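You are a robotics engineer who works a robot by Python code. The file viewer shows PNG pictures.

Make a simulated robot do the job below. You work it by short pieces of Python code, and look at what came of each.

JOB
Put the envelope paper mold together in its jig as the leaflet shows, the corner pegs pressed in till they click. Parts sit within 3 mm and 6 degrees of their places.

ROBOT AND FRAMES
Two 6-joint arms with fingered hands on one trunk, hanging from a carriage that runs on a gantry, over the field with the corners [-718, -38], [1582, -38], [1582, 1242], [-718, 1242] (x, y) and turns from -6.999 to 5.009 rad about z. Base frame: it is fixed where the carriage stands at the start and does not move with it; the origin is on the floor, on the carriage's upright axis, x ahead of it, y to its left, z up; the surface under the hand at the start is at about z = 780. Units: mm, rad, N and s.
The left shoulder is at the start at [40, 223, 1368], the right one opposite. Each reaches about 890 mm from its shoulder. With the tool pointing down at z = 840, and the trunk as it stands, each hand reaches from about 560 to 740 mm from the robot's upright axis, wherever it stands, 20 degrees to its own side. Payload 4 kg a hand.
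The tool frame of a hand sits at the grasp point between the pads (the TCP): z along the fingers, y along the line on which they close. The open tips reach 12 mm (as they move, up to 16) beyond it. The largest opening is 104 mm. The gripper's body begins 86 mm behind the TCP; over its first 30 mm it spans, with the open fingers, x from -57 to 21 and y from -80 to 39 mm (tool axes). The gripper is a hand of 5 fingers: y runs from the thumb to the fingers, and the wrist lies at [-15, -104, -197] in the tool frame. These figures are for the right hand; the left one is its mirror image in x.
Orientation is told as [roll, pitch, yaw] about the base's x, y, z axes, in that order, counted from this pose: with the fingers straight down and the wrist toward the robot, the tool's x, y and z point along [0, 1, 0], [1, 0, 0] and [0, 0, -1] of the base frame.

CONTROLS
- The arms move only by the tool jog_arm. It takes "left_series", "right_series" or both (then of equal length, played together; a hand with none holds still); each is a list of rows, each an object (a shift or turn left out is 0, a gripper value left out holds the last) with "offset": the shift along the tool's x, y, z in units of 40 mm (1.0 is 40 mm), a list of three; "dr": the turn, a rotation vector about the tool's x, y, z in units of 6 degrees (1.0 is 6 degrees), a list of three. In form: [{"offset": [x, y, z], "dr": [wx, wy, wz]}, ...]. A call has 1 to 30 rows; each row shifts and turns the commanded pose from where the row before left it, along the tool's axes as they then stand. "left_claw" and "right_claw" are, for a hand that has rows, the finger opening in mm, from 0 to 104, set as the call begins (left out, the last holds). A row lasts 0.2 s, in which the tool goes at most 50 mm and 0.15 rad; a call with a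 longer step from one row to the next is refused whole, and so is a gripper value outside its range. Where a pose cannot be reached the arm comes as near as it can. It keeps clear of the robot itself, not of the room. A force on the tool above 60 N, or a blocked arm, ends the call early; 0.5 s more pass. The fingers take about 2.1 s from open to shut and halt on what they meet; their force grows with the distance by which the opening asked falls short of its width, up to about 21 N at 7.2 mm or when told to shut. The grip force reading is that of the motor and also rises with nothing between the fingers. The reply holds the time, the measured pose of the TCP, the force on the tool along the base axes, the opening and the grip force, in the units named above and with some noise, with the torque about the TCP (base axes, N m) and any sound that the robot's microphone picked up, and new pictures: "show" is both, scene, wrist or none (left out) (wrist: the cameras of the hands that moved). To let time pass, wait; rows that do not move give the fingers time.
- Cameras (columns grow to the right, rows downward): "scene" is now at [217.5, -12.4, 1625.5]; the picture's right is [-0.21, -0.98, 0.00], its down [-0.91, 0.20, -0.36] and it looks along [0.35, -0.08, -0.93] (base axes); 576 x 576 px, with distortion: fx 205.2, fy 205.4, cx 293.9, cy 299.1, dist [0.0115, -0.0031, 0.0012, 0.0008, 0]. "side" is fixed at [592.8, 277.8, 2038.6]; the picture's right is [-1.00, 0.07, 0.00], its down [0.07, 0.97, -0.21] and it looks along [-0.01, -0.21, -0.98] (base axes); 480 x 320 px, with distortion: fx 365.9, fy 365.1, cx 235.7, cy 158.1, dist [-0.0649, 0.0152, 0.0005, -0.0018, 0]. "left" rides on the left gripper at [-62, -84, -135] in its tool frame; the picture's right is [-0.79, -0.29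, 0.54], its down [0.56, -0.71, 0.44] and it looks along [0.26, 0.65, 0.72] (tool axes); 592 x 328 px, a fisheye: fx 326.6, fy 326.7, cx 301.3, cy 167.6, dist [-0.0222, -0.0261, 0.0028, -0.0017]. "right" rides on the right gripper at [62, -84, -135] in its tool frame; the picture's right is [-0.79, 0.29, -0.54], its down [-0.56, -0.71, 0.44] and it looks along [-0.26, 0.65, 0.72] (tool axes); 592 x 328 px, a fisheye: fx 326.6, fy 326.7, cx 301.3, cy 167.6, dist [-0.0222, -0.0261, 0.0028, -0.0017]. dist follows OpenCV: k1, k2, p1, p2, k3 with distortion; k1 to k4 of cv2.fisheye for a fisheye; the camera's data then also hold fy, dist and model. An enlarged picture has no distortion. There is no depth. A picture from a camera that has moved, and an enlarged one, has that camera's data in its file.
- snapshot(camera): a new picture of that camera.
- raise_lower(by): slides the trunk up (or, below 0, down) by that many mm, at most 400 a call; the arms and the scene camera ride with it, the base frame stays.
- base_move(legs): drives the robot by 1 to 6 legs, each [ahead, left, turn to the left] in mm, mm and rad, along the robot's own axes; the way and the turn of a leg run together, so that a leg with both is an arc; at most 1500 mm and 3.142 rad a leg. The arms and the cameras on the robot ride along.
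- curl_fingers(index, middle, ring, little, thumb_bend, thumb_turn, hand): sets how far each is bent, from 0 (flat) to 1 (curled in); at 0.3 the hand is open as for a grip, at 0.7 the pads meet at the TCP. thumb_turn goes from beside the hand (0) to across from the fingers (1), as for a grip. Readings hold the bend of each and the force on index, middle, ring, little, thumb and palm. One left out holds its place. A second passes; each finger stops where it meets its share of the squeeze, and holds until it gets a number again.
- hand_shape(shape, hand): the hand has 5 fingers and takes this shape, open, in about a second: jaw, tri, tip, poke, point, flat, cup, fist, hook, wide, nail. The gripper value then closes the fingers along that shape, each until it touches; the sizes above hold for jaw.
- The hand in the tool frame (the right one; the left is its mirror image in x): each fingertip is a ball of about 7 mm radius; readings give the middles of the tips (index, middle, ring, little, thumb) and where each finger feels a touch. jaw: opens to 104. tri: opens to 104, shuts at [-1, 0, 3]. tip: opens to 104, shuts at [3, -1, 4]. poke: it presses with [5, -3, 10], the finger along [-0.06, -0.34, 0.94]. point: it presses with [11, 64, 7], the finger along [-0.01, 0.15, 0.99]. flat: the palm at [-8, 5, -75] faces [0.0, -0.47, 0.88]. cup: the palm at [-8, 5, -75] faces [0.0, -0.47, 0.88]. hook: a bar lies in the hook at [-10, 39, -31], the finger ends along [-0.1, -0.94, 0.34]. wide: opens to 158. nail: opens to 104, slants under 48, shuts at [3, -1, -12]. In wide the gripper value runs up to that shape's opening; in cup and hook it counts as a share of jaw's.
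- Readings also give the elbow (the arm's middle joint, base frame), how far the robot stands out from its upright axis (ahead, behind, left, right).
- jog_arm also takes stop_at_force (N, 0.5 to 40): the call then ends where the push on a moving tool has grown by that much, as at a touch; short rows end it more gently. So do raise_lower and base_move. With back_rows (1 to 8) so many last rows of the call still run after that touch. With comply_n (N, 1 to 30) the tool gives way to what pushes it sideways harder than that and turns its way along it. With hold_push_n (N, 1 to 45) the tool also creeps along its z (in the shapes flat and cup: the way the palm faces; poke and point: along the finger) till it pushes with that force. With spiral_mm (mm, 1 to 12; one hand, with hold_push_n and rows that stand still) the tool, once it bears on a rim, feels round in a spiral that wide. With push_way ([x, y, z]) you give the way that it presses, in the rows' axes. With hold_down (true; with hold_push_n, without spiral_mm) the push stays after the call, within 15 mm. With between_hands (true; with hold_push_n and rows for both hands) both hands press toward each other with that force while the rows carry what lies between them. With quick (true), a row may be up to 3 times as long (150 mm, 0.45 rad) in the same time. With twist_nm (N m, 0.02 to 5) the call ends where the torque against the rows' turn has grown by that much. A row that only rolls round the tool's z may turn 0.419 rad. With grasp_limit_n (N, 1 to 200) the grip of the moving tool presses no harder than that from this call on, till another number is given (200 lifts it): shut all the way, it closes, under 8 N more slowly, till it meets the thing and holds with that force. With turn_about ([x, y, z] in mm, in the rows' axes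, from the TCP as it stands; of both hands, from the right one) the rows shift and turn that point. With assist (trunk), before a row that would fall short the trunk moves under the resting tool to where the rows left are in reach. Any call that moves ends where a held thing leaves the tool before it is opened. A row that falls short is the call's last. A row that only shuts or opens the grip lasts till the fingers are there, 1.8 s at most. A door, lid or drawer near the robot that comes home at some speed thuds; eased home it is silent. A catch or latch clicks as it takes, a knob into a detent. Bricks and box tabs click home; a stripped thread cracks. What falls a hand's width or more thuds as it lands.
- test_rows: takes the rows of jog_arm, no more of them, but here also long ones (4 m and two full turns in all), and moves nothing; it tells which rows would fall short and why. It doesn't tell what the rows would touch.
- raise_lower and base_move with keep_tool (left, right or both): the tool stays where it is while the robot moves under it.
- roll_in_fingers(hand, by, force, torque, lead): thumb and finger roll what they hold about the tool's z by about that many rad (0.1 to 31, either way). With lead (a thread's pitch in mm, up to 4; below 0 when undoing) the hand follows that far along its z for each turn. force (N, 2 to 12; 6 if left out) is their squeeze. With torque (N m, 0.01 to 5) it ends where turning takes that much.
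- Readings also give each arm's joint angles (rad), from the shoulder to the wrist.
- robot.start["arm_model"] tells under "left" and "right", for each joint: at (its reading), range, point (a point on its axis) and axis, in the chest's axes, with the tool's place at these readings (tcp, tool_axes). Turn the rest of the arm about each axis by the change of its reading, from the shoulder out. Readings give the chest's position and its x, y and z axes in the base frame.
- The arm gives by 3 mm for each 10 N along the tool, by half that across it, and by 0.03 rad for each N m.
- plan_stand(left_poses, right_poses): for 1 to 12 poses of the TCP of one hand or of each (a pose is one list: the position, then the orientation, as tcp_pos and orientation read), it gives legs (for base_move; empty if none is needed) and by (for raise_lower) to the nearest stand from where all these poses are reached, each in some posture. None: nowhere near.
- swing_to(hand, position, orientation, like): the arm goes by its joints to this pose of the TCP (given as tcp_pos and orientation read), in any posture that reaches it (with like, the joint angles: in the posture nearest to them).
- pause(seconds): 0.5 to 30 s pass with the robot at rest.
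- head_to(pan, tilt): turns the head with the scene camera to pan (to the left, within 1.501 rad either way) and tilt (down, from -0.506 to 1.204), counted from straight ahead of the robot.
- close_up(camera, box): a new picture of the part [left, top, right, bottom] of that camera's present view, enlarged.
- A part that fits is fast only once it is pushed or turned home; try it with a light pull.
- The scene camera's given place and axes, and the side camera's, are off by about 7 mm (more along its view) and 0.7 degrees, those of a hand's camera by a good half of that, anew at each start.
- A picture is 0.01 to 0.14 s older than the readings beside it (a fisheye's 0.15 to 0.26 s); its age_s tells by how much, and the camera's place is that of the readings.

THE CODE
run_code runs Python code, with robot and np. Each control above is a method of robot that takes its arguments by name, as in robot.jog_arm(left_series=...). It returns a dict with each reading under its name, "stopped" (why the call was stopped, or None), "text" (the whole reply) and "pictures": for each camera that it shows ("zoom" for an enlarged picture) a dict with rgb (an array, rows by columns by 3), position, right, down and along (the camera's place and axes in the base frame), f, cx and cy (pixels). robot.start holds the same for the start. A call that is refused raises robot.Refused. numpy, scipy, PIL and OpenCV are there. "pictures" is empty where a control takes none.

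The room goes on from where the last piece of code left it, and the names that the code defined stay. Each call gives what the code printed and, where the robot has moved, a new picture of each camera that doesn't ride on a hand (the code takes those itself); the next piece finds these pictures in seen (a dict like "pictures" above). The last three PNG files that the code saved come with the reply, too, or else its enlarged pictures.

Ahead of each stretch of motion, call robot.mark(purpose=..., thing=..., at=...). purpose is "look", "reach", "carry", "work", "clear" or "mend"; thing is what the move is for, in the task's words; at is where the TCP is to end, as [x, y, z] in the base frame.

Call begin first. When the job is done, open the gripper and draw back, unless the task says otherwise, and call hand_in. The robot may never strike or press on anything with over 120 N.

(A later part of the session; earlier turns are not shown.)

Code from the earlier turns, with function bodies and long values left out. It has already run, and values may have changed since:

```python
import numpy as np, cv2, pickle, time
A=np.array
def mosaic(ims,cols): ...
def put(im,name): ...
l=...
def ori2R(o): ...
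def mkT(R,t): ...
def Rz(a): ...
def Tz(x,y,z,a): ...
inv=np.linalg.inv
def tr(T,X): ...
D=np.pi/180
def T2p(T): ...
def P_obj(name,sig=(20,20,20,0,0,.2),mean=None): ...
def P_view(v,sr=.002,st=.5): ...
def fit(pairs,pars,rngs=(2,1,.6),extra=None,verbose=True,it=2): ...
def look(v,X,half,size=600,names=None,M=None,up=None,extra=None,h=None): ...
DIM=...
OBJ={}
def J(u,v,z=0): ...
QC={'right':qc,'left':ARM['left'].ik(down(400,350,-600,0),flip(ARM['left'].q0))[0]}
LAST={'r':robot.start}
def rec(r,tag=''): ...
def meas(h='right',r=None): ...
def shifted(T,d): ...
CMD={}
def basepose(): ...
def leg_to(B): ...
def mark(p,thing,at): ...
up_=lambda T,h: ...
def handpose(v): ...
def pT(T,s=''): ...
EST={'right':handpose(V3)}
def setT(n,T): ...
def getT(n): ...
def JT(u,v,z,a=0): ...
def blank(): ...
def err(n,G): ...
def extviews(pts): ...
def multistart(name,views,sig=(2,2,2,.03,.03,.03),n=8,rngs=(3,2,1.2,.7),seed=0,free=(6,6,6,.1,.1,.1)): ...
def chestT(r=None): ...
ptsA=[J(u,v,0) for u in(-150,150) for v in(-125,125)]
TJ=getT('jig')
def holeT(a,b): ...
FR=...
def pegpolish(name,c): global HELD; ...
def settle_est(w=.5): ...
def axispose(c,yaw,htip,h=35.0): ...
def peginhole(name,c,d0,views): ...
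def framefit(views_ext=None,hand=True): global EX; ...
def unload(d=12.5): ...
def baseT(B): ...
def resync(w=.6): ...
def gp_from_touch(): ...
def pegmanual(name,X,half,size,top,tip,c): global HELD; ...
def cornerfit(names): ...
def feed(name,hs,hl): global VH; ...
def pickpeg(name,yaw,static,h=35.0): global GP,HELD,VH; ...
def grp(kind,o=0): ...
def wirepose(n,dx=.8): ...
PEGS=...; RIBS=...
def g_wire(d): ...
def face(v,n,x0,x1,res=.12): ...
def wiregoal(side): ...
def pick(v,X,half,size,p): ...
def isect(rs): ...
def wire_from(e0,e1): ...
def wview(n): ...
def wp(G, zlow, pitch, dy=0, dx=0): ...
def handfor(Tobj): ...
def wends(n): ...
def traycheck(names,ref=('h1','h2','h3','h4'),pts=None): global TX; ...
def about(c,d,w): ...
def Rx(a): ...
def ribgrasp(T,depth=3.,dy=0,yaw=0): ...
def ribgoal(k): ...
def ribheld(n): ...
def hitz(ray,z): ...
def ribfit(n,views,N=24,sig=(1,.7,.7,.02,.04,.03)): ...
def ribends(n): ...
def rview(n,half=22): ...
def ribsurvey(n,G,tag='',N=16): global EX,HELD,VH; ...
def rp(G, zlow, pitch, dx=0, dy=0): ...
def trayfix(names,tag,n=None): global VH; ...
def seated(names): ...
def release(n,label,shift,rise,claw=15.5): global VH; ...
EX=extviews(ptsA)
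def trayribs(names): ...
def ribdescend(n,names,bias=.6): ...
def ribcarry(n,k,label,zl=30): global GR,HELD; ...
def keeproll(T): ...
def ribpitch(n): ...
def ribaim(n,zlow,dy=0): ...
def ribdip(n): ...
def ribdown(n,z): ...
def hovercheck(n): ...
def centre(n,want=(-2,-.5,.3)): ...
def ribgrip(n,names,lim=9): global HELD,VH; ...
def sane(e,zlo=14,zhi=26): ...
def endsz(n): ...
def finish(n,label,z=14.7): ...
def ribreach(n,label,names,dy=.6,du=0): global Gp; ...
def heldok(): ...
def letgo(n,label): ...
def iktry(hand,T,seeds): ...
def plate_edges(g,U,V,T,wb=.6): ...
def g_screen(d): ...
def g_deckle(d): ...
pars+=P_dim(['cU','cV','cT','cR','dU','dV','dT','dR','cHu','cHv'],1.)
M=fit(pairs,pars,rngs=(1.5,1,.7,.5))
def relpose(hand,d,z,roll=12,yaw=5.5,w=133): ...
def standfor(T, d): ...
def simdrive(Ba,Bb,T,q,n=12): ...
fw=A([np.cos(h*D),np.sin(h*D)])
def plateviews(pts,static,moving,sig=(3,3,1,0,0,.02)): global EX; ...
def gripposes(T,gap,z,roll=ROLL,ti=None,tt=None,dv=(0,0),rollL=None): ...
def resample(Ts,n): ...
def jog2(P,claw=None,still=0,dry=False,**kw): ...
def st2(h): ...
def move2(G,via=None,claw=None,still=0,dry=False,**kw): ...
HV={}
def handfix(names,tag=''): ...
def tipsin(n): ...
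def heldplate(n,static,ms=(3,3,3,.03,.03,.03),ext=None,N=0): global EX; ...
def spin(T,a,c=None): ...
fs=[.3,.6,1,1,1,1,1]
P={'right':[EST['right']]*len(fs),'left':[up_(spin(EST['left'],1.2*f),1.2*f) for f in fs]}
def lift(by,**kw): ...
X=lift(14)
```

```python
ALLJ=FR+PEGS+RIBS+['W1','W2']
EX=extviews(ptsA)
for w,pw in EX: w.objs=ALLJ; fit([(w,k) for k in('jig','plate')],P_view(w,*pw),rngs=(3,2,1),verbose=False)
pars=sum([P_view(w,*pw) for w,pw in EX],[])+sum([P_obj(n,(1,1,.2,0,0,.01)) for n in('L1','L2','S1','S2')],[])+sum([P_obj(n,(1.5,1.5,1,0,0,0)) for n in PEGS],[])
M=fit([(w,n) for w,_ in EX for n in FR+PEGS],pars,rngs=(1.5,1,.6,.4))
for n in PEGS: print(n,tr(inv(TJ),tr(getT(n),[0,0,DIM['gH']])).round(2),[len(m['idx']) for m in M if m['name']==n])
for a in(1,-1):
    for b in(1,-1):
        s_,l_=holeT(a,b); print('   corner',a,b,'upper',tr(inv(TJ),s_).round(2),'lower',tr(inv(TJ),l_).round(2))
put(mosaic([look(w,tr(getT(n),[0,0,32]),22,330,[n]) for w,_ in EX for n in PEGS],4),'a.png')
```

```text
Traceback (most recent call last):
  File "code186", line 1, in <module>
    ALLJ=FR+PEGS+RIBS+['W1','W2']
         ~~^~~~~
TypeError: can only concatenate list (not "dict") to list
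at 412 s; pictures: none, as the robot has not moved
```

```python
print(PEGS); PG=['P1','P2','P3','P4']
ALLJ=FR+PG+RIBS+['W1','W2']
EX=extviews(ptsA)
for w,pw in EX: w.objs=ALLJ; fit([(w,k) for k in('jig','plate')],P_view(w,*pw),rngs=(3,2,1),verbose=False)
pars=sum([P_view(w,*pw) for w,pw in EX],[])+sum([P_obj(n,(1,1,.2,0,0,.01)) for n in('L1','L2','S1','S2')],[])+sum([P_obj(n,(1.5,1.5,1,0,0,0)) for n in PG],[])
M=fit([(w,n) for w,_ in EX for n in FR+PG],pars,rngs=(1.5,1,.6,.4))
for n in PG: print(n,tr(inv(TJ),tr(getT(n),[0,0,DIM['gH']])).round(2),[len(m['idx']) for m in M if m['name']==n])
for a in(1,-1):
    for b in(1,-1):
        s_,l_=holeT(a,b); print('   corner',a,b,'upper',tr(inv(TJ),s_).round(2),'lower',tr(inv(TJ),l_).round(2))
put(mosaic([look(w,tr(getT(n),[0,0,32]),22,330,[n]) for w,_ in EX for n in PG],4),'a.png')
```

```text
{'P1': (1, 1), 'P2': (1, -1), 'P3': (-1, -1), 'P4': (-1, 1)}
fit n=1690 med=0.43 sigma, 0.109 mm, inl 0.89
P1 [104.1  79.3  43.7] [31, 29]
P2 [104.24 -79.72  43.69] [32, 32]
P3 [-104.07  -79.52   44.5 ] [41, 41]
P4 [-104.35   79.22   43.82] [32, 19]
   corner 1 1 upper [104.31  78.84  25.24] lower [103.87  79.43  12.25]
   corner 1 -1 upper [104.15 -79.16  25.23] lower [104.15 -79.87  12.21]
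   corner -1 1 upper [-104.44   79.13   25.3 ] lower [-104.13   79.17   12.  ]
   corner -1 -1 upper [-104.34  -78.87   25.5 ] lower [-103.85  -79.59   12.27]
at 412 s; pictures: a.png
```

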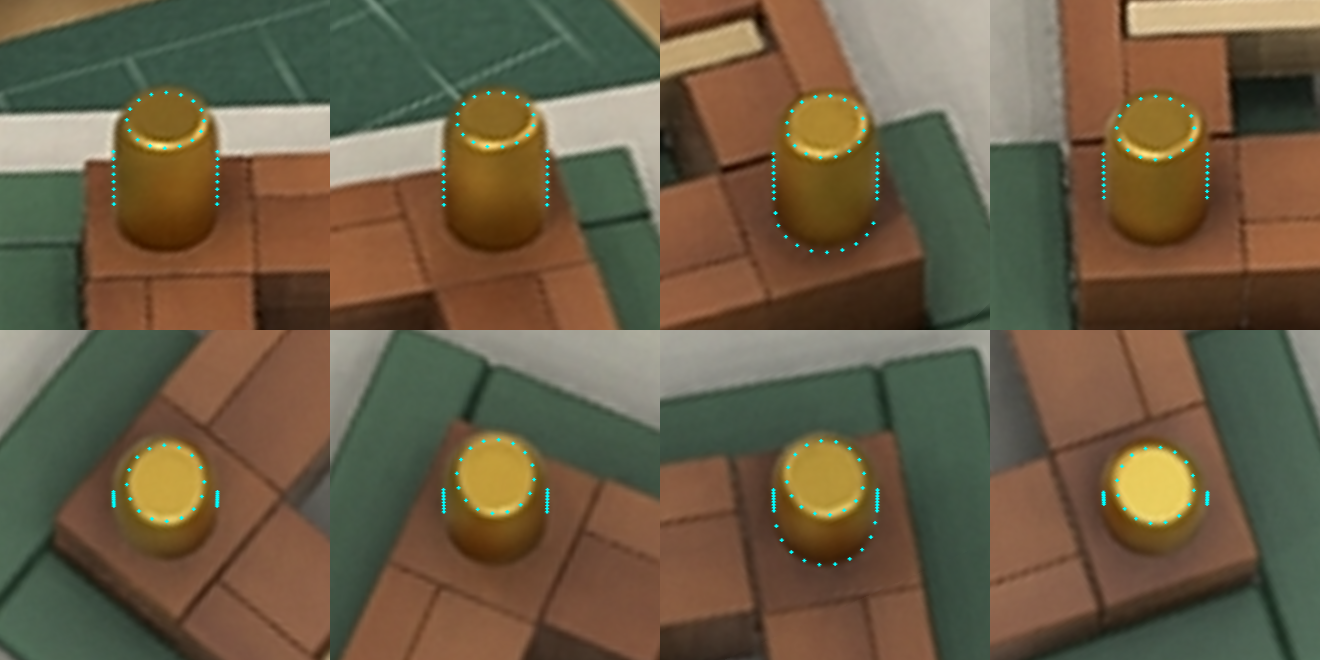

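```python
GS_=JT(0,-.2,25.3,0)
for h in HV: EST[h]=handpose(HV[h])
X=lift(55); setT('SC',X@getT('SC'))
def basefor(n,G):
    b=basepose(); Tb=Tz(b[0],b[1],0,b[2]*D); p=OBJ[n][1]; g=T2p(G)
    T=Tz(g[0],g[1],0,g[5])@inv(Tz(p[0],p[1],0,p[5]))@Tb; return A([T[0,3],T[1,3],np.arctan2(T[1,0],T[0,0])/D,b[3]])
BJ=basefor('SC',GS_); print(BJ,leg_to(BJ))
def drive2(n,legs):
    C0=chestT(); r=rec(robot.base_move(legs=legs),'drive'); X=chestT()@inv(C0)
    for h in CMD: CMD[h]=X@CMD[h]; EST[h]=X@EST[h]
    if n: setT(n,X@getT(n))
    print('stand',basepose(),r['stopped'],[l for l in r['text'].split('\n') if 'sound' in l]); st2('right'); st2('left'); return r
assert min(LAST['r'][h+'_finger forces'][i] for h in CMD for i in(0,4))>1.2
r=drive2('SC',[leg_to(BJ)])
rec(robot.pause(seconds=.5)); st2('right'); st2('left')
err('SC',GS_)
put(mosaic([cv2.resize(robot.snapshot(camera=h)['pictures'][h]['rgb'],None,fx=1.3,fy=1.3) for h in('left','right')],2),'a.png')
```

```text
t=413.2 right [-80.2 -85.1 870. ] [ 13.69  -0.11 -82.68] F [-7.1, -1.3, -0.8] mean None Tq [-0.03, 0.0, -0.08] ff [4.4, 2.6] tips [[10.2, 50.7, 5.3], [-4.6, -52.0, 2.3]] ['right_touch: [[15.1, 49.4, 2.5], -, -, -, [2.4, -54.0, 0.2]]']
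t=413.2 left [172.3 -29.8 869.9] [-13.69   0.11 -70.19] F [6.4, 1.6, -0.6] mean None Tq [-0.01, 0.04, 0.17] ff [5.3, 1.9] tips [[-9.8, 47.4, 5.4], [1.0, -43.5, 5.6]] ['left_touch: [[-15.4, 47.1, 2.2], -, -, -, [-6.3, -43.1, 1.5]]']
   stop None chest [-86.6, 552.5, 1437.5] []
[ 773.537  599.813 -108.845 1437.5  ] [-82.48338247795381, 869.668213906057, -0.578588492465847]
stand [ 774.2   600.6  -108.94 1436.2 ] None []
t=417.9 right [429.2  62.4 870. ] [  13.75   -0.23 -115.97] F [-6.5, 2.6, -0.8] mean None Tq [-0.01, -0.01, -0.1] ff [4.8, 2.6] tips [[10.2, 50.7, 5.3], [-4.6, -52.0, 2.3]] ['right_touch: [[15.3, 51.6, 2.0], -, -, -, [1.9, -53.5, 0.9]]']
t=417.9 left [671.4 -27.8 869.6] [ -13.58    0.11 -103.53] F [7.0, -2.1, -0.7] mean None Tq [0.01, -0.01, 0.15] ff [5.2, 2.1] tips [[-9.8, 47.4, 5.4], [1.0, -43.5, 5.6]] ['left_touch: [[-15.4, 46.8, 1.2], -, -, -, [-5.5, -43.4, 1.6]]']
t=418.4 right [429.7  62.4 869.9] [  13.75   -0.11 -115.97] F [-7.8, 2.1, -0.7] mean [-6.36, 2.47, -0.5] Tq [-0.03, -0.01, -0.12] ff [4.7, 2.5] tips [[10.2, 50.7, 5.3], [-4.6, -52.0, 2.3]] ['right_touch: [[14.8, 51.5, 1.6], -, -, -, [1.4, -53.7, -0.1]]']
t=418.4 left [671.9 -27.8 869.5] [ -13.58    0.11 -103.53] F [6.7, -3.1, -0.7] mean [6.69, -2.75, -0.76] Tq [0.05, 0.0, 0.19] ff [5.3, 2.2] tips [[-9.8, 47.4, 5.4], [1.0, -43.5, 5.6]] ['left_touch: [[-14.7, 47.1, 2.0], -, -, -, [-5.6, -43.1, 1.2]]']
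   error of SC xyz [-0.82  0.81 49.44] rx ry rz [-0.55 -0.04 -0.1 ]
at 418 s; pictures: scene, side, a.png
```

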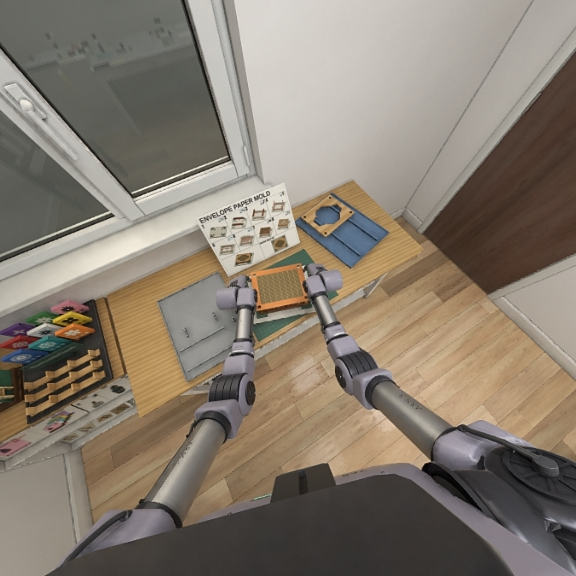

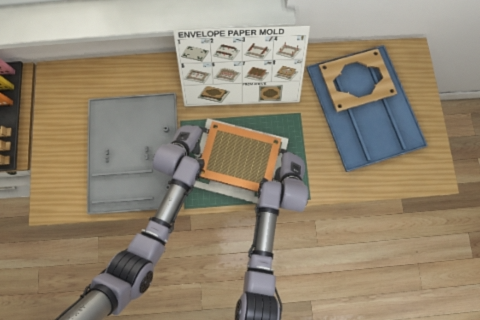

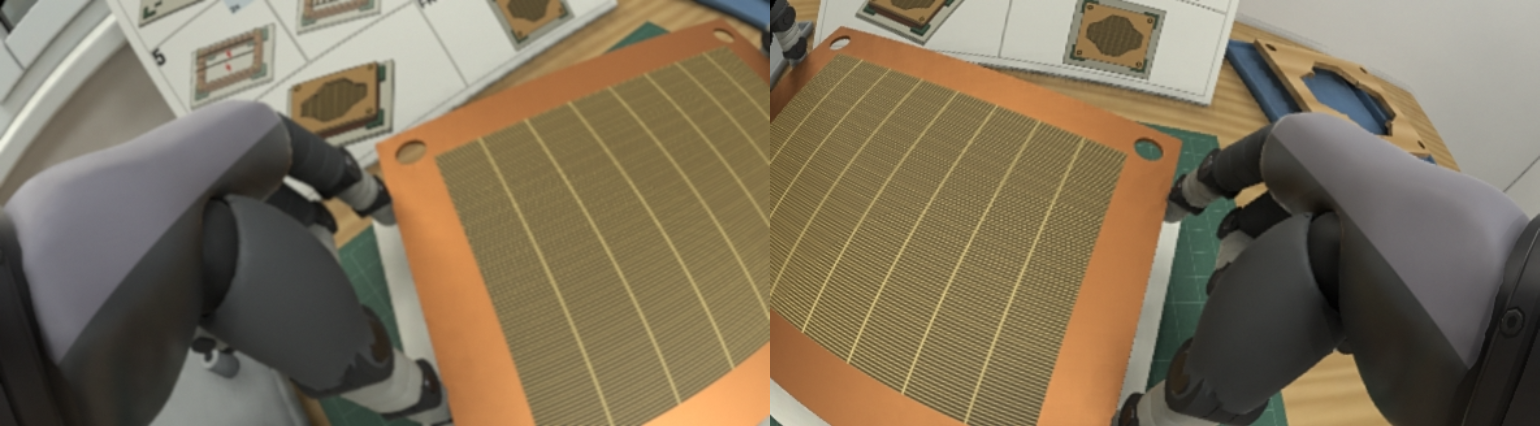

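```python
def platesurvey(n,G,N=8,static=('jig','plate','mat'),hands=False):
    global EX
    static=list(static); pts=np.r_[ptsA,tr(getT(n),[[e*125,f*100,5] for e in(-1,1) for f in(-1,1)]),[[300,-160,779],[760,180,779]]]
    EX=extviews(pts)
    for w,pw in EX:
        w.objs=ALLJ+['SC']+(['DK'] if n=='DK' else []); fit([(w,k) for k in static],P_view(w,*pw),rngs=(4,2,1),verbose=False)
    multistart(n,[w for w,_ in EX],n=N,sig=(1.5,1.5,1.5,.01,.01,.01),rngs=(3,2,1.2,.7))
    M=fit([(w,k) for w,_ in EX for k in static+[n]],sum([P_view(w,*pw) for w,pw in EX],[])+P_obj(n,(3,3,3,.03,.03,.03)),rngs=(1.2,.8,.5))
    print('  ',[(m['v'].cam,m['name'],len(m['idx'])) for m in M],[w.d.round(3) for w,_ in EX]); e=err(n,G)
    for k,(a,b) in PEGS.items():
        h=tr(inv(TJ),tr(getT(n),[a*104,b*79,0])); p=tr(inv(TJ),OBJ[k][1][:3]); print('    hole-peg',k,(h-p)[:2].round(2),'z',h[2].round(1))
    put(mosaic([look(w,tr(getT(n),[a*104,b*79,0]),24,330,[n]+[k]) for w,_ in EX for k,(a,b) in PEGS.items()],4),'a.png'); return e
e=platesurvey('SC',GS_)
zmin=min(tr(getT('SC'),[a*104,b*79,0])[2] for a in(-1,1) for b in(-1,1)); print(zmin)
if abs(e[0])<4 and abs(e[1])<4:
    X=lift(843.5-zmin); setT('SC',X@getT('SC')); rec(robot.pause(seconds=.5)); e=platesurvey('SC',GS_)
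```

```text
starts [292, 292, 292, 292, 292, 292, 292, 292]
fit n=549 med=0.34 sigma, 0.081 mm, inl 0.94
   [('scene', 'jig', 15), ('scene', 'plate', 11), ('scene', 'mat', 50), ('scene', 'SC', 180), ('side', 'jig', 19), ('side', 'plate', 37), ('side', 'mat', 79), ('side', 'SC', 158)] [array([ 0.001, -0.   ,  0.   ,  1.176,  1.654, -0.839]), array([-0.   , -0.   ,  0.   ,  0.008, -0.059, -0.046])]
   error of SC xyz [-0.22  0.55 48.77] rx ry rz [-0.79  0.23 -0.06]
    hole-peg P1 [-0.24 -0.07] z 72.6
    hole-peg P2 [-0.53  0.97] z 74.7
    hole-peg P3 [-0.22  0.99] z 75.6
    hole-peg P4 [0.21 0.23] z 73.4
867.6023878771488
t=419.4 right [429.   62.2 847.6] [  13.75   -0.11 -115.97] F [-7.0, 2.8, -0.2] mean None Tq [0.0, -0.02, -0.09] ff [4.9, 2.6] tips [[10.0, 52.5, 4.9], [-4.6, -52.0, 2.3]] ['right_touch: [[15.0, 50.9, 1.2], -, -, -, [2.5, -54.4, 0.2]]']
t=419.4 left [672.3 -29.7 846. ] [ -13.58    0.11 -103.65] F [6.6, -2.2, -1.0] mean None Tq [0.01, 0.01, 0.15] ff [5.2, 2.3] tips [[-9.8, 47.4, 5.4], [1.0, -43.5, 5.6]] ['left_touch: [[-15.1, 46.9, 2.3], -, -, -, [-5.8, -43.6, 0.8]]']
   stop None chest [774.0, 600.2, 1414.0] []
   starts [287, 287, 287, 287, 287, 287, 287, 286]
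fit n=569 med=0.40 sigma, 0.091 mm, inl 0.92
   [('scene', 'jig', 15), ('scene', 'plate', 13), ('scene', 'mat', 54), ('scene', 'SC', 184), ('side', 'jig', 28), ('side', 'plate', 38), ('side', 'mat', 79), ('side', 'SC', 158)] [array([ 0.001, -0.   ,  0.   ,  0.767,  2.099, -0.634]), array([-0.   , -0.   ,  0.   ,  0.014, -0.07 , -0.055])]
   error of SC xyz [ 0.2   0.23 23.96] rx ry rz [-1.07  0.18 -0.12]
    hole-peg P1 [ 0.26 -0.51] z 47.4
    hole-peg P2 [-0.2   0.54] z 50.4
    hole-peg P3 [0.11 0.79] z 51.1
    hole-peg P4 [0.71 0.01] z 48.1
at 420 s; pictures: scene, side, a.png
```

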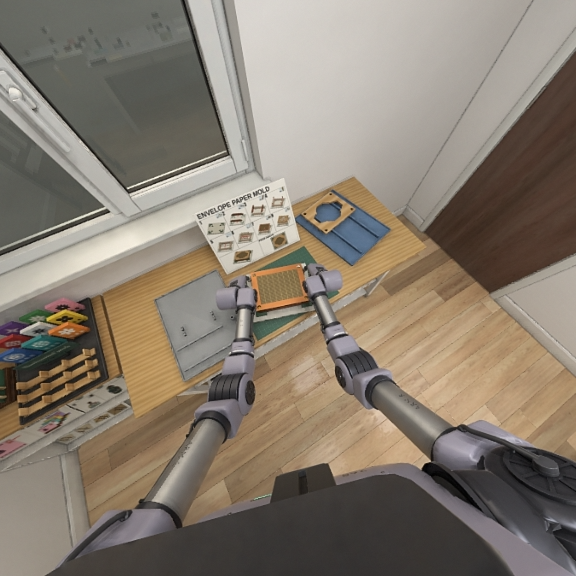

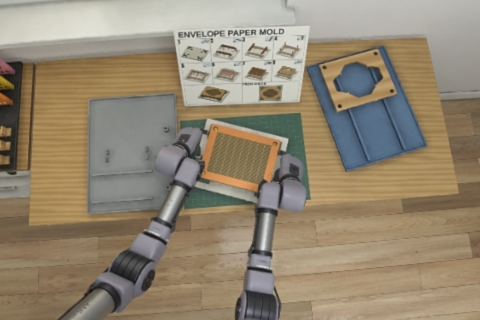

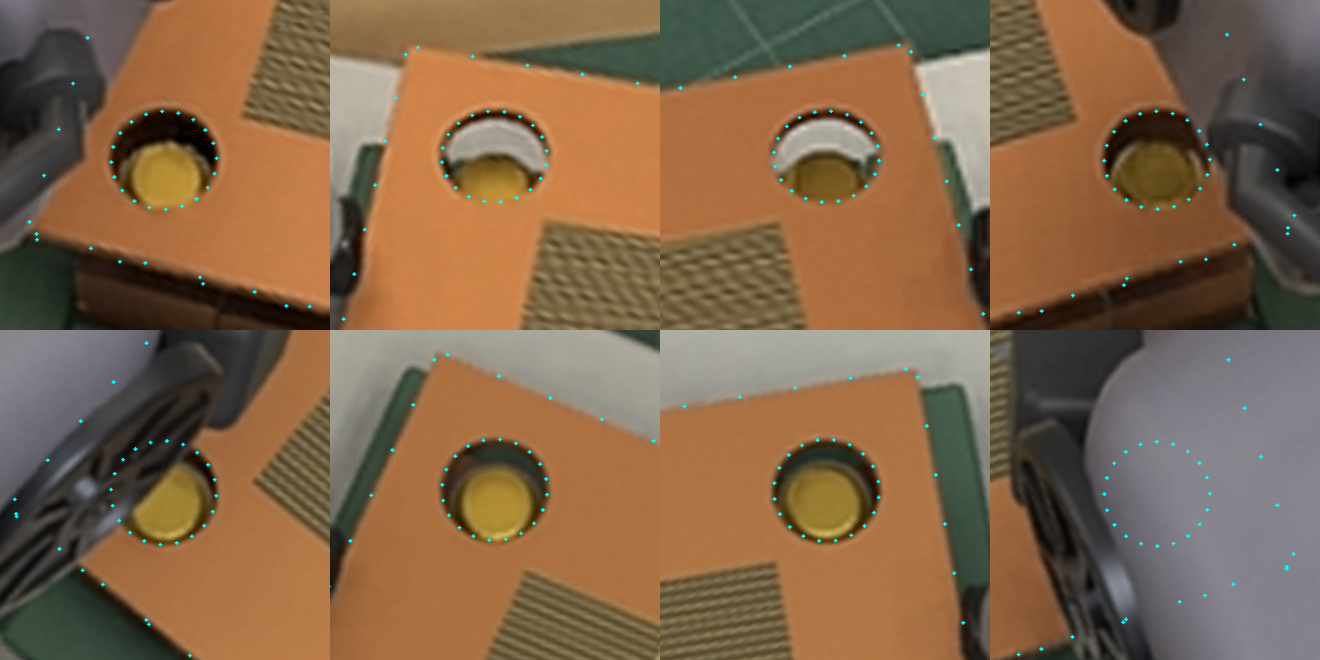

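```python
X=lift(-24.5,stop_at_force=3); setT('SC',X@getT('SC')); rec(robot.pause(seconds=.5)); st2('right'); st2('left'); e=platesurvey('SC',GS_)
```

```text
t=422.2 right [429.7  62.2 821.4] [  13.75   -0.11 -115.97] F [-6.9, 3.6, -0.7] mean None Tq [0.03, -0.01, -0.1] ff [4.4, 2.5] tips [[10.0, 52.5, 4.9], [-4.6, -52.0, 2.3]] ['right_touch: [[15.5, 51.0, 0.8], -, -, -, [2.4, -53.7, -0.4]]']
t=422.2 left [671.7 -29.  822.3] [ -13.58    0.11 -103.65] F [6.3, -2.6, -1.0] mean None Tq [0.05, 0.04, 0.18] ff [5.0, 1.9] tips [[-9.8, 47.4, 5.4], [1.0, -41.3, 6.4]] ['left_touch: [[-14.7, 46.1, 2.7], -, -, -, [-6.1, -43.0, 0.7]]']
   stop None chest [774.0, 600.0, 1389.6] []
t=422.7 right [429.6  62.4 821.3] [  13.75   -0.11 -115.97] F [-7.1, 2.9, -0.7] mean [-6.5, 2.77, -0.49] Tq [0.05, 0.02, -0.11] ff [4.6, 2.5] tips [[10.0, 52.5, 4.9], [-4.6, -52.0, 2.3]] ['right_touch: [[15.0, 51.1, 0.4], -, -, -, [3.2, -53.4, -1.3]]']
t=422.7 left [671.4 -29.  822. ] [ -13.58    0.11 -103.65] F [7.4, -3.0, 0.2] mean [7.12, -2.56, -0.17] Tq [0.02, 0.0, 0.12] ff [5.2, 2.1] tips [[-9.8, 47.4, 5.4], [1.0, -41.3, 6.4]] ['left_touch: [[-14.8, 46.5, 1.8], -, -, -, [-5.8, -43.0, 0.4]]']
   starts [254, 254, 254, 254, 254, 254, 254, 254]
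fit n=564 med=0.35 sigma, 0.083 mm, inl 0.94
   [('scene', 'jig', 17), ('scene', 'plate', 33), ('scene', 'mat', 57), ('scene', 'SC', 153), ('side', 'jig', 44), ('side', 'plate', 36), ('side', 'mat', 80), ('side', 'SC', 144)] [array([ 0.001, -0.   ,  0.   ,  0.588,  1.842, -0.753]), array([-0.   , -0.   ,  0.   ,  0.011, -0.062, -0.101])]
   error of SC xyz [-0.13  0.25  0.18] rx ry rz [-0.68  0.18 -0.14]
    hole-peg P1 [-0.05 -0.51] z 24.2
    hole-peg P2 [-0.56  0.53] z 26.1
    hole-peg P3 [-0.25  0.82] z 26.7
    hole-peg P4 [0.4  0.07] z 24.9
at 423 s; pictures: scene, side, a.png
```

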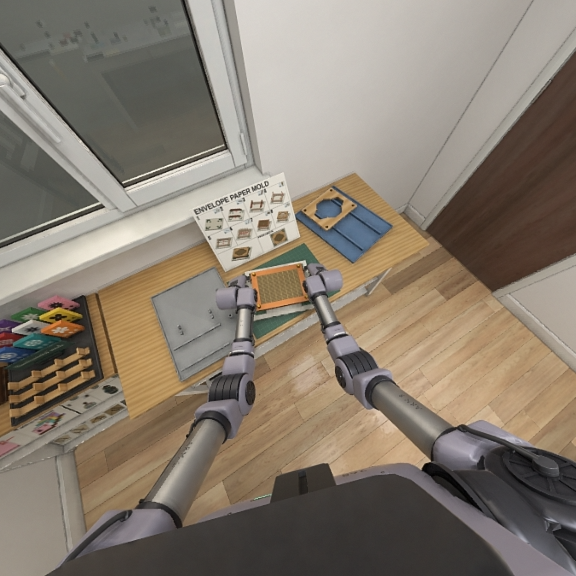

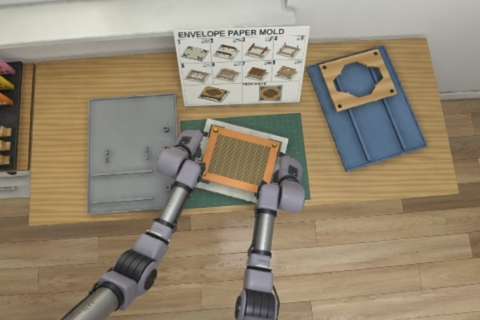

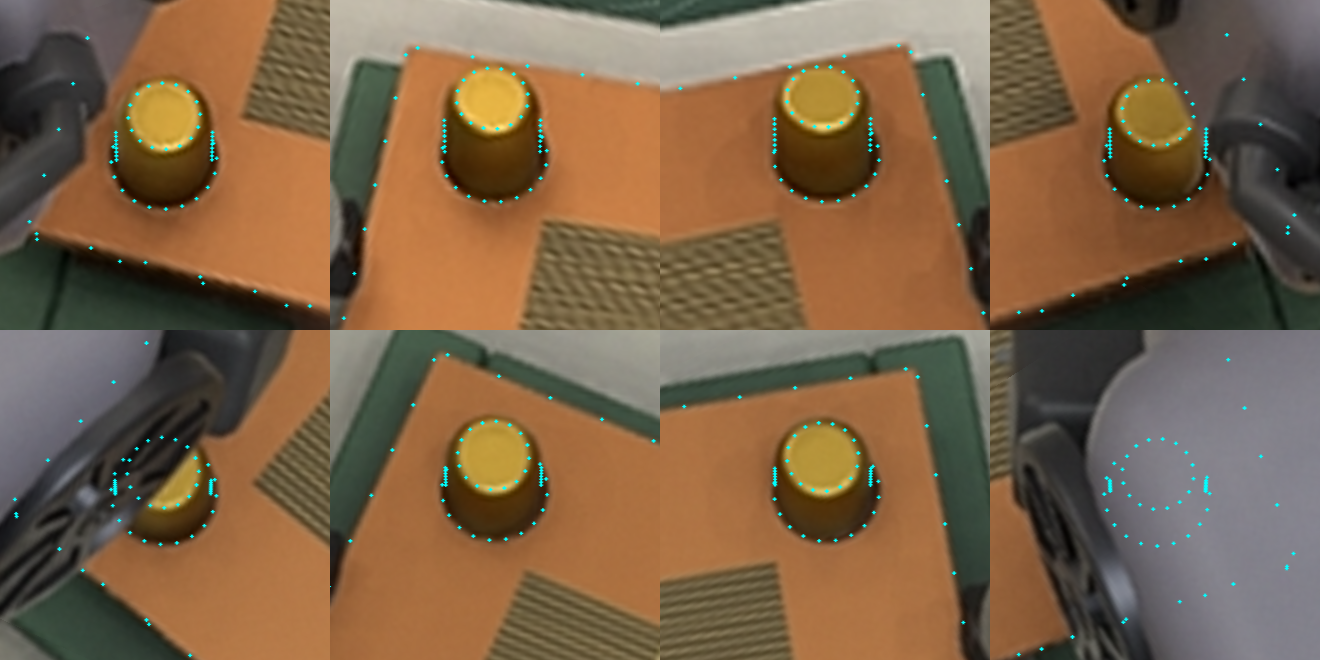

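```python
for h in CMD: EST[h]=meas(h); CMD[h]=meas(h)
ROLL_L=7
TI=[10.2,50.5,4.5]; TT=[0,-50.5,3.]
b=basepose(); Tb=Tz(b[0],b[1],0,b[2]*D)
REL=Tz(622,20,0,90*D)   # the plate in the robot's frame
Ghov=gripposes(Tb@REL,10,872,ti=TI,tt=TT,dv=(0,3),rollL=ROLL_L)
u=TJ[:3,0]
via={'right':[shifted(EST['right'],-u*12+A([0,0,-.5])),shifted(EST['right'],-u*12+A([0,0,42]))],'left':[shifted(EST['left'],u*12+A([0,0,-.5])),shifted(EST['left'],u*12+A([0,0,42]))]}
for h in Ghov: pT(EST[h],h); pT(Ghov[h],'   ->')
print(move2(Ghov,via=via,blend=[3,8],vmax=20,v0=4,acc=6,dry=True))
TD=getT('DK'); Tbd=Tz(*TD[:2,3],0,T2p(TD)[5])@inv(REL); BD=A([Tbd[0,3],Tbd[1,3],T2p(Tbd)[5]/D,b[3]]); print(BD)
Gd=gripposes(TD,5,808,ti=TI,tt=TT,dv=(0,3),rollL=ROLL_L); Cd=inv(Tz(BD[0],BD[1],BD[3],BD[2]*D))
for h in Gd:
    q,ok,sv,mg=iktry(h,Cd@Gd[h],[QC[h]])[0]; print(h,q.round(2),ok,round(sv,2),round(q[1]-np.interp(q[0],[-.4,0,.6],[-.14,-.21,-.3]),2))
LA=A([313.9,-187.1,783.2]); LB=A([307.2,-340,1039.9]); dl=(LB-LA)/np.linalg.norm(LB-LA); nl=np.cross([1,0,0],dl); nl*=np.sign(nl[1])/np.linalg.norm(nl)
def leafdist(p):
    w=p-LA; s=w@dl; e=w-s*dl; front=w@nl; side=-(e[0]); return round(front,1),round(side,1)
for p in([58,65,-20],[58,39,-45],[58,39,-86],[58,39,-130]): print(p,tr(Gd['left'],p).round(),'in front of / beside the leaflet',leafdist(tr(Gd['left'],p)))
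blank()
```

```text
right [429.6  62.4 821.3] [  13.75   -0.11 -115.97]
   -> [455.63  52.21 872.  ] [  14.      0.   -114.18]
left [671.4 -29.  822. ] [ -13.58    0.11 -103.65]
   -> [727.42 -37.91 872.  ] [  -7.      0.   -103.68]
sim ok True min margin 0.18 min sv 0.333 max step 0.06 end [ 0.4  -0.22  1.17 -0.1  -0.9   0.22] sv end 0.39
sim ok True min margin 0.17 min sv 0.291 max step 0.08 end [ 0.4  -0.19  1.19 -0.18 -0.93  0.21] sv end 0.39
every row is in reach
left fingertips at the last pose, as now bent (base frame): [[704.0, -80.0, 866.0], [742.0, -37.0, 917.0], [759.0, -38.0, 922.0], [776.0, -39.0, 927.0], [736.0, 4.0, 865.0]]
right fingertips at the last pose, as now bent (base frame): [[447.0, 0.0, 870.0], [440.0, 64.0, 917.0], [425.0, 75.0, 921.0], [410.0, 82.0, 923.0], [476.0, 101.0, 870.0]]
True
[ -68.106  348.785  -77.153 1389.6  ]
right [ 0.45 -0.2   0.88 -0.1  -0.66  0.26] True 0.29 0.07
left [ 0.44 -0.18  0.91 -0.2  -0.7   0.27] True 0.29 0.1
[58, 65, -20] [ 301. -262.  821.] in front of / beside the leaflet (np.float64(-45.3), np.float64(11.6))
[58, 39, -45] [ 296. -237.  846.] in front of / beside the leaflet (np.float64(-10.6), np.float64(16.6))
[58, 39, -86] [ 300. -235.  886.] in front of / beside the leaflet (np.float64(11.6), np.float64(11.1))
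[58, 39, -130] [ 305. -233.  930.] in front of / beside the leaflet (np.float64(35.4), np.float64(5.2))
at 423 s; pictures: scene, side, z.png
```

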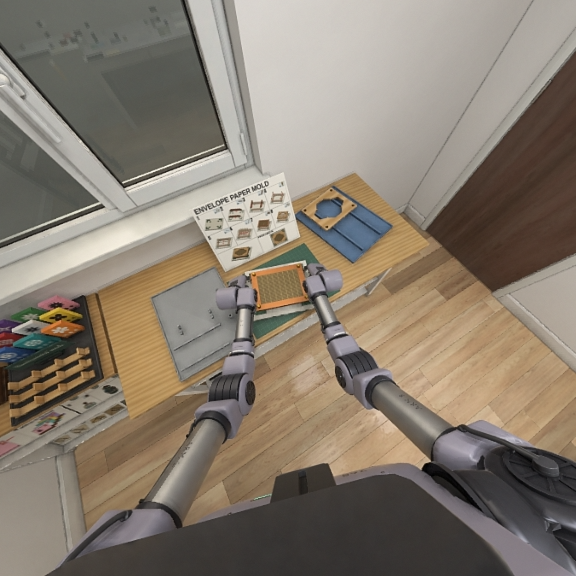

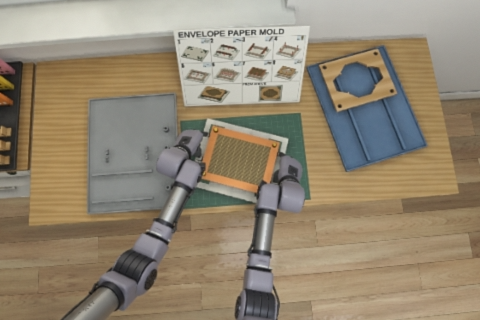

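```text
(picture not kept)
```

```python
mark('clear','screen',Ghov['right'])
r=move2(Ghov,via=via,blend=[3,8],vmax=20,v0=4,acc=6,still=2)
e=platesurvey('SC',GS_)
put(mosaic([look(w,J(0,0,25),160,600) for w,_ in EX],2),'b.png')
```

```text
t=423.8 right [422.8  63.7 826.2] [  14.09   -0.17 -115.79] F [-0.8, -0.1, -0.5] mean None Tq [-0.02, -0.03, -0.01] ff [0.1, 0.0] tips [[9.8, 51.7, 4.0], [-2.8, -51.8, 2.6]] []
t=423.8 left [680.  -31.6 825.4] [ -13.92   -0.06 -103.82] F [-0.2, 0.4, 0.0] mean None Tq [-0.02, 0.02, -0.02] ff [0.0, 0.0] tips [[-9.9, 46.0, 6.4], [-1.7, -41.5, 6.0]] []
   stop: stopped in row 4 (left hand): the held thing left the tool; the commanded pose is now the measured one ['stopped in row 4 (left hand): the held thing left the tool; the commanded pose is now the measured one']
   starts [277, 277, 277, 277, 277, 277, 277, 181]
fit n=635 med=0.37 sigma, 0.085 mm, inl 0.94
   [('scene', 'jig', 44), ('scene', 'plate', 40), ('scene', 'mat', 58), ('scene', 'SC', 170), ('side', 'jig', 49), ('side', 'plate', 40), ('side', 'mat', 80), ('side', 'SC', 154)] [array([ 0.001, -0.   ,  0.   ,  0.601,  1.551, -0.87 ]), array([-0.   , -0.   ,  0.   ,  0.021, -0.055, -0.097])]
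   error of SC xyz [ 0.2   0.46 -0.75] rx ry rz [-0.08 -0.01 -0.09]
    hole-peg P1 [ 0.22 -0.2 ] z 24.5
    hole-peg P2 [-0.16  0.82] z 24.7
    hole-peg P3 [0.15 0.94] z 24.6
    hole-peg P4 [0.66 0.2 ] z 24.4
at 424 s; pictures: scene, side, a.png, b.png
```

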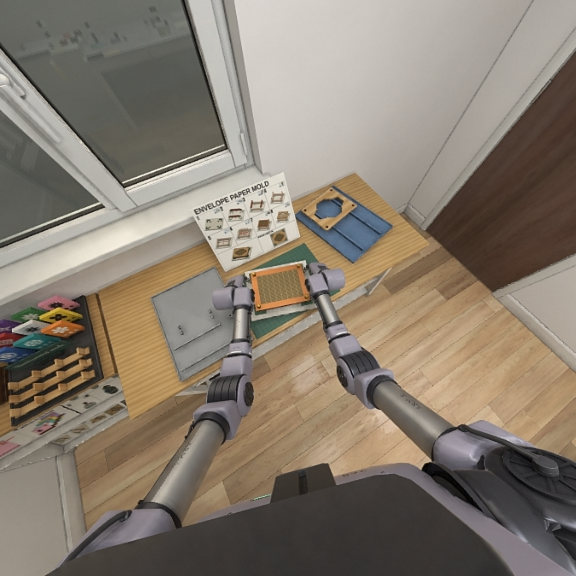

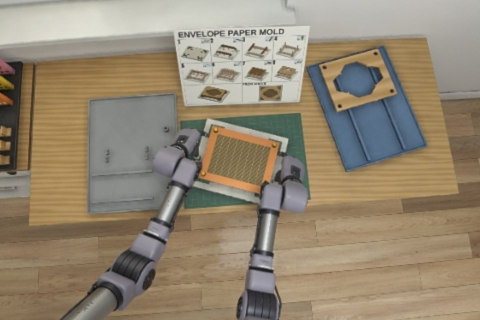

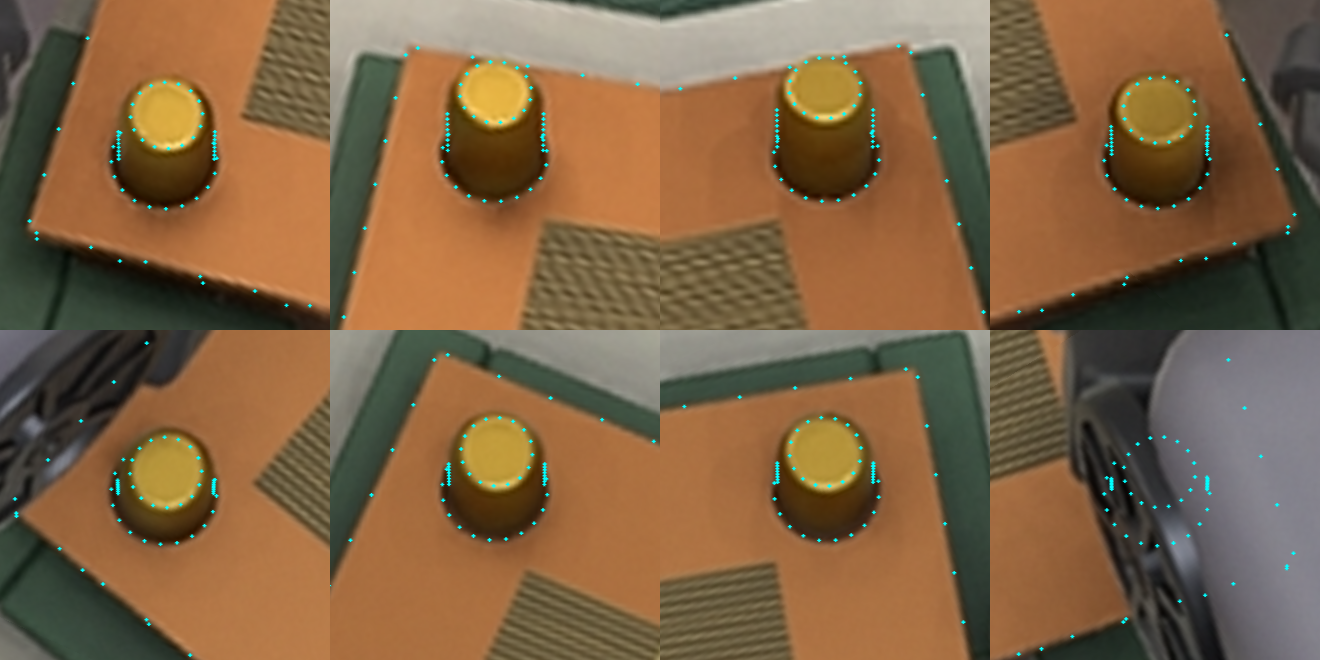

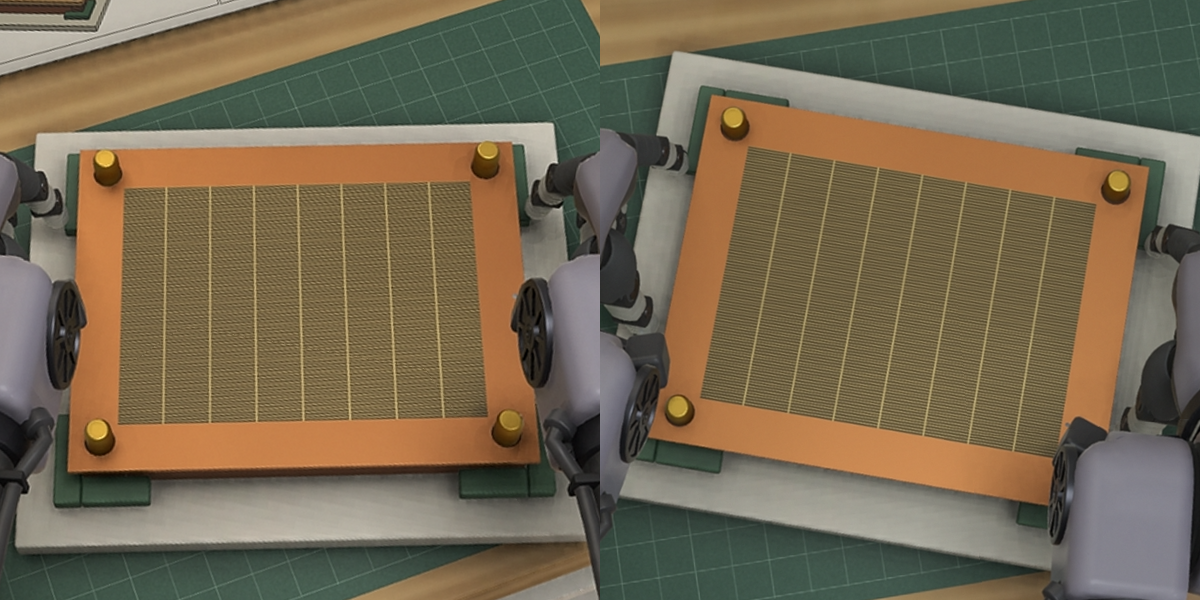

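```python
def gripposes2(T,gap,zball,rolls=(14,7),extra=3.,dv=(0,3)):
    """as gripposes, from the present fingertips; the thumb leads by `extra` mm; zball = mean height of the two tip middles"""
    out={}
    for h,s,ro,dv_ in(('right',-1,rolls[0],dv[0]),('left',1,rolls[1],dv[1])):
        tips=A(LAST['r'][h+'_fingertips']); i_=tips[0].copy(); t_=tips[4].copy(); t_[0]=-.5*(-s); best=None
        for yw in np.arange(-12,12,.02):
            R=ori2R([-s*ro*D,0,(-90+s*yw)*D]); a=s*(R@i_)[0]-7-extra; b=s*(R@t_)[0]-8
            if best is None or abs(a-b)<best[0]: best=(abs(a-b),R,b,yw)
        _,R,a,yw=best; mid=(R@i_+R@t_)/2
        P=Tz(*T[:3,3],T2p(T)[5])@mkT(R,[s*(120+gap-a),dv_-mid[1],0]); P[2,3]=zball-mid[2]; out[h]=P
    return out
for h in CMD: EST[h]=meas(h); CMD[h]=meas(h)
Ghov=gripposes2(Tb@REL,6,868)
via={h:[up_(EST[h],38)] for h in Ghov}
for h in Ghov: pT(Ghov[h],h)
assert move2(Ghov,via=via,blend=8,vmax=20,v0=5,acc=6,dry=True)
r=move2(Ghov,via=via,blend=8,vmax=20,v0=5,acc=6)
Gd=gripposes2(TD,4,804.5)
mark('reach','deckle',Gd['right'])
def legs_to(Bs):
    b=basepose(); out=[]
    for B in Bs:
        th=((B[2]-b[2]+180)%360-180)*D; d=Rz(-b[2]*D-th/2)@A([B[0]-b[0],B[1]-b[1],0]); k=1 if abs(th)<1e-6 else (th/2)/np.sin(th/2)
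        out.append([float(d[0]*k),float(d[1]*k),float(th)]); b=B
    return out
fw=A([np.cos(BD[2]*D),np.sin(BD[2]*D),0,0]); BDm=BD-fw*150
print(legs_to([BDm,BD]))
# left fingertip's way along the first leg
b=basepose(); l=legs_to([BDm])[0]; pl=tr(inv(Tz(b[0],b[1],0,b[2]*D)),tr(Ghov['left'],[[-10,55,10],[58,39,-45]]))
for f in np.linspace(0,1,6):
    th=l[2]*f; k=1 if abs(th)<1e-6 else np.sin(th/2)/(th/2); d=Rz(b[2]*D+th/2)@A([l[0],l[1],0])*f*k
    print([ (p.round().tolist(),leafdist(p)[0]) for p in tr(Tz(b[0]+d[0],b[1]+d[1],0,b[2]*D+th),pl)])
blank()
```

```text
right [458.53  51.26 870.08] [  14.      0.   -115.74]
left [725.44 -34.61 873.58] [  -7.      0.   -100.88]
sim ok True min margin 0.17 min sv 0.347 max step 0.05 end [ 0.4  -0.24  1.16 -0.14 -0.89  0.27] sv end 0.38
sim ok True min margin 0.18 min sv 0.308 max step 0.06 end [ 0.38 -0.21  1.2  -0.24 -0.93  0.27] sv end 0.38
right hand would fall short: row 8 (row 8: the arm would meet the robot's body; short by 4.0 mm and 0.0 rad; the last pose is in reach with the trunk moved by 50.0 mm; with assist the robot looks for a place from which the rows are in reach)
left fingertips at the last pose, as now bent (base frame): [[706.0, -77.0, 869.0], [741.0, -33.0, 920.0], [758.0, -34.0, 925.0], [775.0, -34.0, 930.0], [731.
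Traceback (most recent call last):
  File "code193", line 16, in <module>
    assert move2(Ghov,via=via,blend=8,vmax=20,v0=5,acc=6,dry=True)
           ~~~~~^^^^^^^^^^^^^^^^^^^^^^^^^^^^^^^^^^^^^^^^^^^^^^^^^^
AssertionError
at 424 s; pictures: scene, side
```

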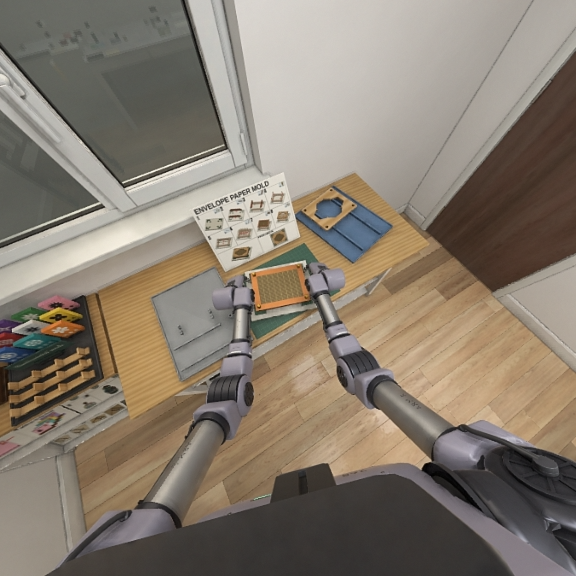

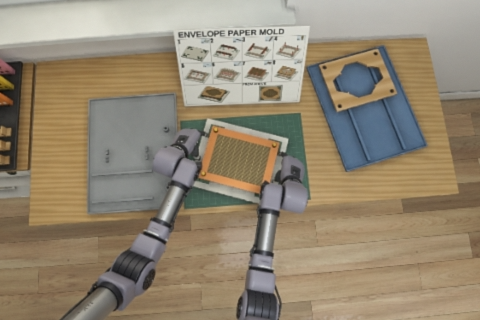

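```python
for d_,lat,rolls in((622,20,(14,7)),(628,5,(14,8)),(628,8,(16,8)),(632,10,(16,7))):
    RELx=Tz(d_,lat,0,90*D); G=gripposes2(RELx,0,804.5-1374,rolls=rolls); s=''
    for h in G:
        q,ok,sv,mg=iktry(h,G[h],[QC[h]])[0]; s+=' | %s %s sv %.2f'%(h,q.round(3),sv)
    print(d_,lat,rolls,s)
blank()
```

```text
622 20 (14, 7)  | right [ 0.43  -0.223  0.951 -0.147 -0.711  0.301] sv 0.31 | left [ 0.408 -0.2    0.997 -0.266 -0.763  0.33 ] sv 0.31
628 5 (14, 8)  | right [ 0.449 -0.194  0.933 -0.104 -0.711  0.279] sv 0.31 | left [ 0.432 -0.218  0.951 -0.278 -0.74   0.355] sv 0.30
628 8 (16, 8)  | right [ 0.446 -0.187  0.94  -0.053 -0.708  0.261] sv 0.32 | left [ 0.431 -0.212  0.955 -0.27  -0.742  0.349] sv 0.30
632 10 (16, 7)  | right [ 0.463 -0.189  0.912 -0.057 -0.696  0.268] sv 0.31 | left [ 0.448 -0.212  0.925 -0.294 -0.735  0.362] sv 0.29
at 424 s; pictures: z.png
```

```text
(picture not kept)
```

```python
ROLLS=(16,8); REL=Tz(630,14,0,90*D)
X=lift(44)
b=basepose(); Tb=Tz(b[0],b[1],0,b[2]*D)
Ghov=gripposes2(Tb@REL,7,b[3]-570,rolls=ROLLS)
for h in Ghov: pT(EST[h],h); pT(Ghov[h],'  ->')
assert move2(Ghov,vmax=16,v0=5,acc=6,dry=True)
Gd=gripposes2(TD,4,804.5,rolls=ROLLS)
mark('reach','deckle',Gd['right'])
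r=move2(Ghov,vmax=16,v0=5,acc=6)
Tbd=Tz(*TD[:2,3],0,T2p(TD)[5])@inv(REL); BD=A([Tbd[0,3],Tbd[1,3],T2p(Tbd)[5]/D,b[3]]); print(BD)
def legs_to(Bs):
    b=basepose(); out=[]
    for B in Bs:
        th=((B[2]-b[2]+180)%360-180)*D; d=Rz(-b[2]*D-th/2)@A([B[0]-b[0],B[1]-b[1],0]); k=1 if abs(th)<1e-6 else (th/2)/np.sin(th/2)
        out.append([float(d[0]*k),float(d[1]*k),float(th)]); b=B
    return out
fw=A([np.cos(BD[2]*D),np.sin(BD[2]*D),0,0]); BDm=BD-fw*130
print(legs_to([BDm,BD]))
def sweep(l,pts):
    b=basepose(); pl=tr(inv(Tz(b[0],b[1],0,b[2]*D)),pts)
    for f in np.linspace(0,1,7):
        th=l[2]*f; k=1 if abs(th)<1e-6 else np.sin(th/2)/(th/2); d=Rz(b[2]*D+th/2)@A([l[0],l[1],0])*f*k
        print([(p.round().tolist(),float(leafdist(p)[0])) for p in tr(Tz(b[0]+d[0],b[1]+d[1],0,b[2]*D+th),pl)])
sweep(legs_to([BDm])[0],np.r_[tr(EST['left'],[[-10,55,12],[58,39,-45]]),tr(EST['right'],[[10,60,12]])])
blank()
```

```text
t=424.9 right [422.   65.  870.1] [  14.04   -0.17 -115.79] F [0.3, -0.4, 0.3] mean None Tq [-0.02, -0.06, -0.03] ff [0.0, 0.1] tips [[9.8, 51.7, 4.0], [-2.8, -51.8, 2.6]] []
t=424.9 left [680.2 -30.1 868.8] [ -13.92    0.06 -103.82] F [-0.3, 0.4, 0.1] mean None Tq [-0.04, -0.01, -0.03] ff [0.0, 0.0] tips [[-9.9, 46.0, 6.4], [-1.7, -41.5, 6.0]] []
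   stop None chest [774.9, 601.2, 1429.2] []
right [423.7   65.05 865.56] [  14.09   -0.16 -115.79]
  -> [450.15  47.2  861.09] [  16.      0.   -115.72]
left [680.9  -30.25 864.74] [ -13.93   -0.04 -103.82]
  -> [719.1  -39.37 864.69] [  -8.     0.  -100.9]
sim ok True min margin 0.22 min sv 0.312 max step 0.03 end [ 0.45 -0.18  0.93 -0.05 -0.7   0.26] sv end 0.31
sim ok True min margin 0.19 min sv 0.304 max step 0.04 end [ 0.44 -0.19  0.96 -0.23 -0.74  0.33] sv end 0.30
every row is in reach
left fingertips at the last pose, as now bent (base frame): [[699.0, -83.0, 865.0], [735.0, -40.0, 916.0], [752.0, -40.0, 920.0], [769.0, -40.0, 925.0], [724.0, 1.0, 864.0]]
right fingertips at the last pose, as now bent (base frame): [[436.0, -4.0, 864.0], [430.0, 60.0, 910.0], [416.0, 72.0, 913.0], [401.0, 80.0, 915.0], [470.0, 94.0, 862.0]]
t=426.2 right [448.5  46.6 865. ] [  15.93   -0.11 -115.91] F [-0.1, -0.4, -0.4] mean None Tq [0.04, -0.03, -0.03] ff [0.0, 0.0] tips [[9.8, 51.7, 4.0], [-2.8, -51.8, 2.6]] []
t=426.2 left [719.  -39.7 870.3] [  -7.68    0.11 -100.9 ] F [-0.1, -0.3, 0.2] mean None Tq [-0.07, 0.01, 0.02] ff [0.0, 0.0] tips [[-9.9, 46.0, 6.4], [-1.7, -41.5, 6.0]] []
   stop: None []
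[ -64.036  357.919  -77.153 1429.2  ]
[[164.39376621870196, -871.5677401825434, 0.5548034923130921], [130.00000000000006, -7.088288276695074e-15, 0.0]]
[([697.0, -91.0, 854.0], 118.7), ([774.0, -90.0, 901.0], 144.0), ([436.0, -12.0, 852.0], 185.4)]
[([615.0, -81.0, 854.0], 127.5), ([691.0, -72.0, 901.0], 158.9), ([347.0, -27.0, 852.0], 173.2)]
[([531.0, -78.0, 854.0], 129.7), ([606.0, -63.0, 901.0], 167.2), ([260.0, -49.0, 852.0], 153.9)]
[([448.0, -84.0, 854.0], 125.3), ([521.0, -61.0, 901.0], 168.6), ([175.0, -79.0, 852.0], 127.8)]
[([365.0, -96.0, 854.0], 114.3), ([437.0, -67.0, 901.0], 163.4), ([93.0, -118.0, 852.0], 95.1)]
[([284.0, -117.0, 854.0], 96.7), ([353.0, -81.0, 901.0], 151.4), ([15.0, -163.0, 852.0], 56.1)]
[([206.0, -145.0, 854.0], 72.9), ([270.0, -103.0, 901.0], 132.8), ([-58.0, -215.0, 852.0], 11.0)]
at 426 s; pictures: scene, side, z.png
```

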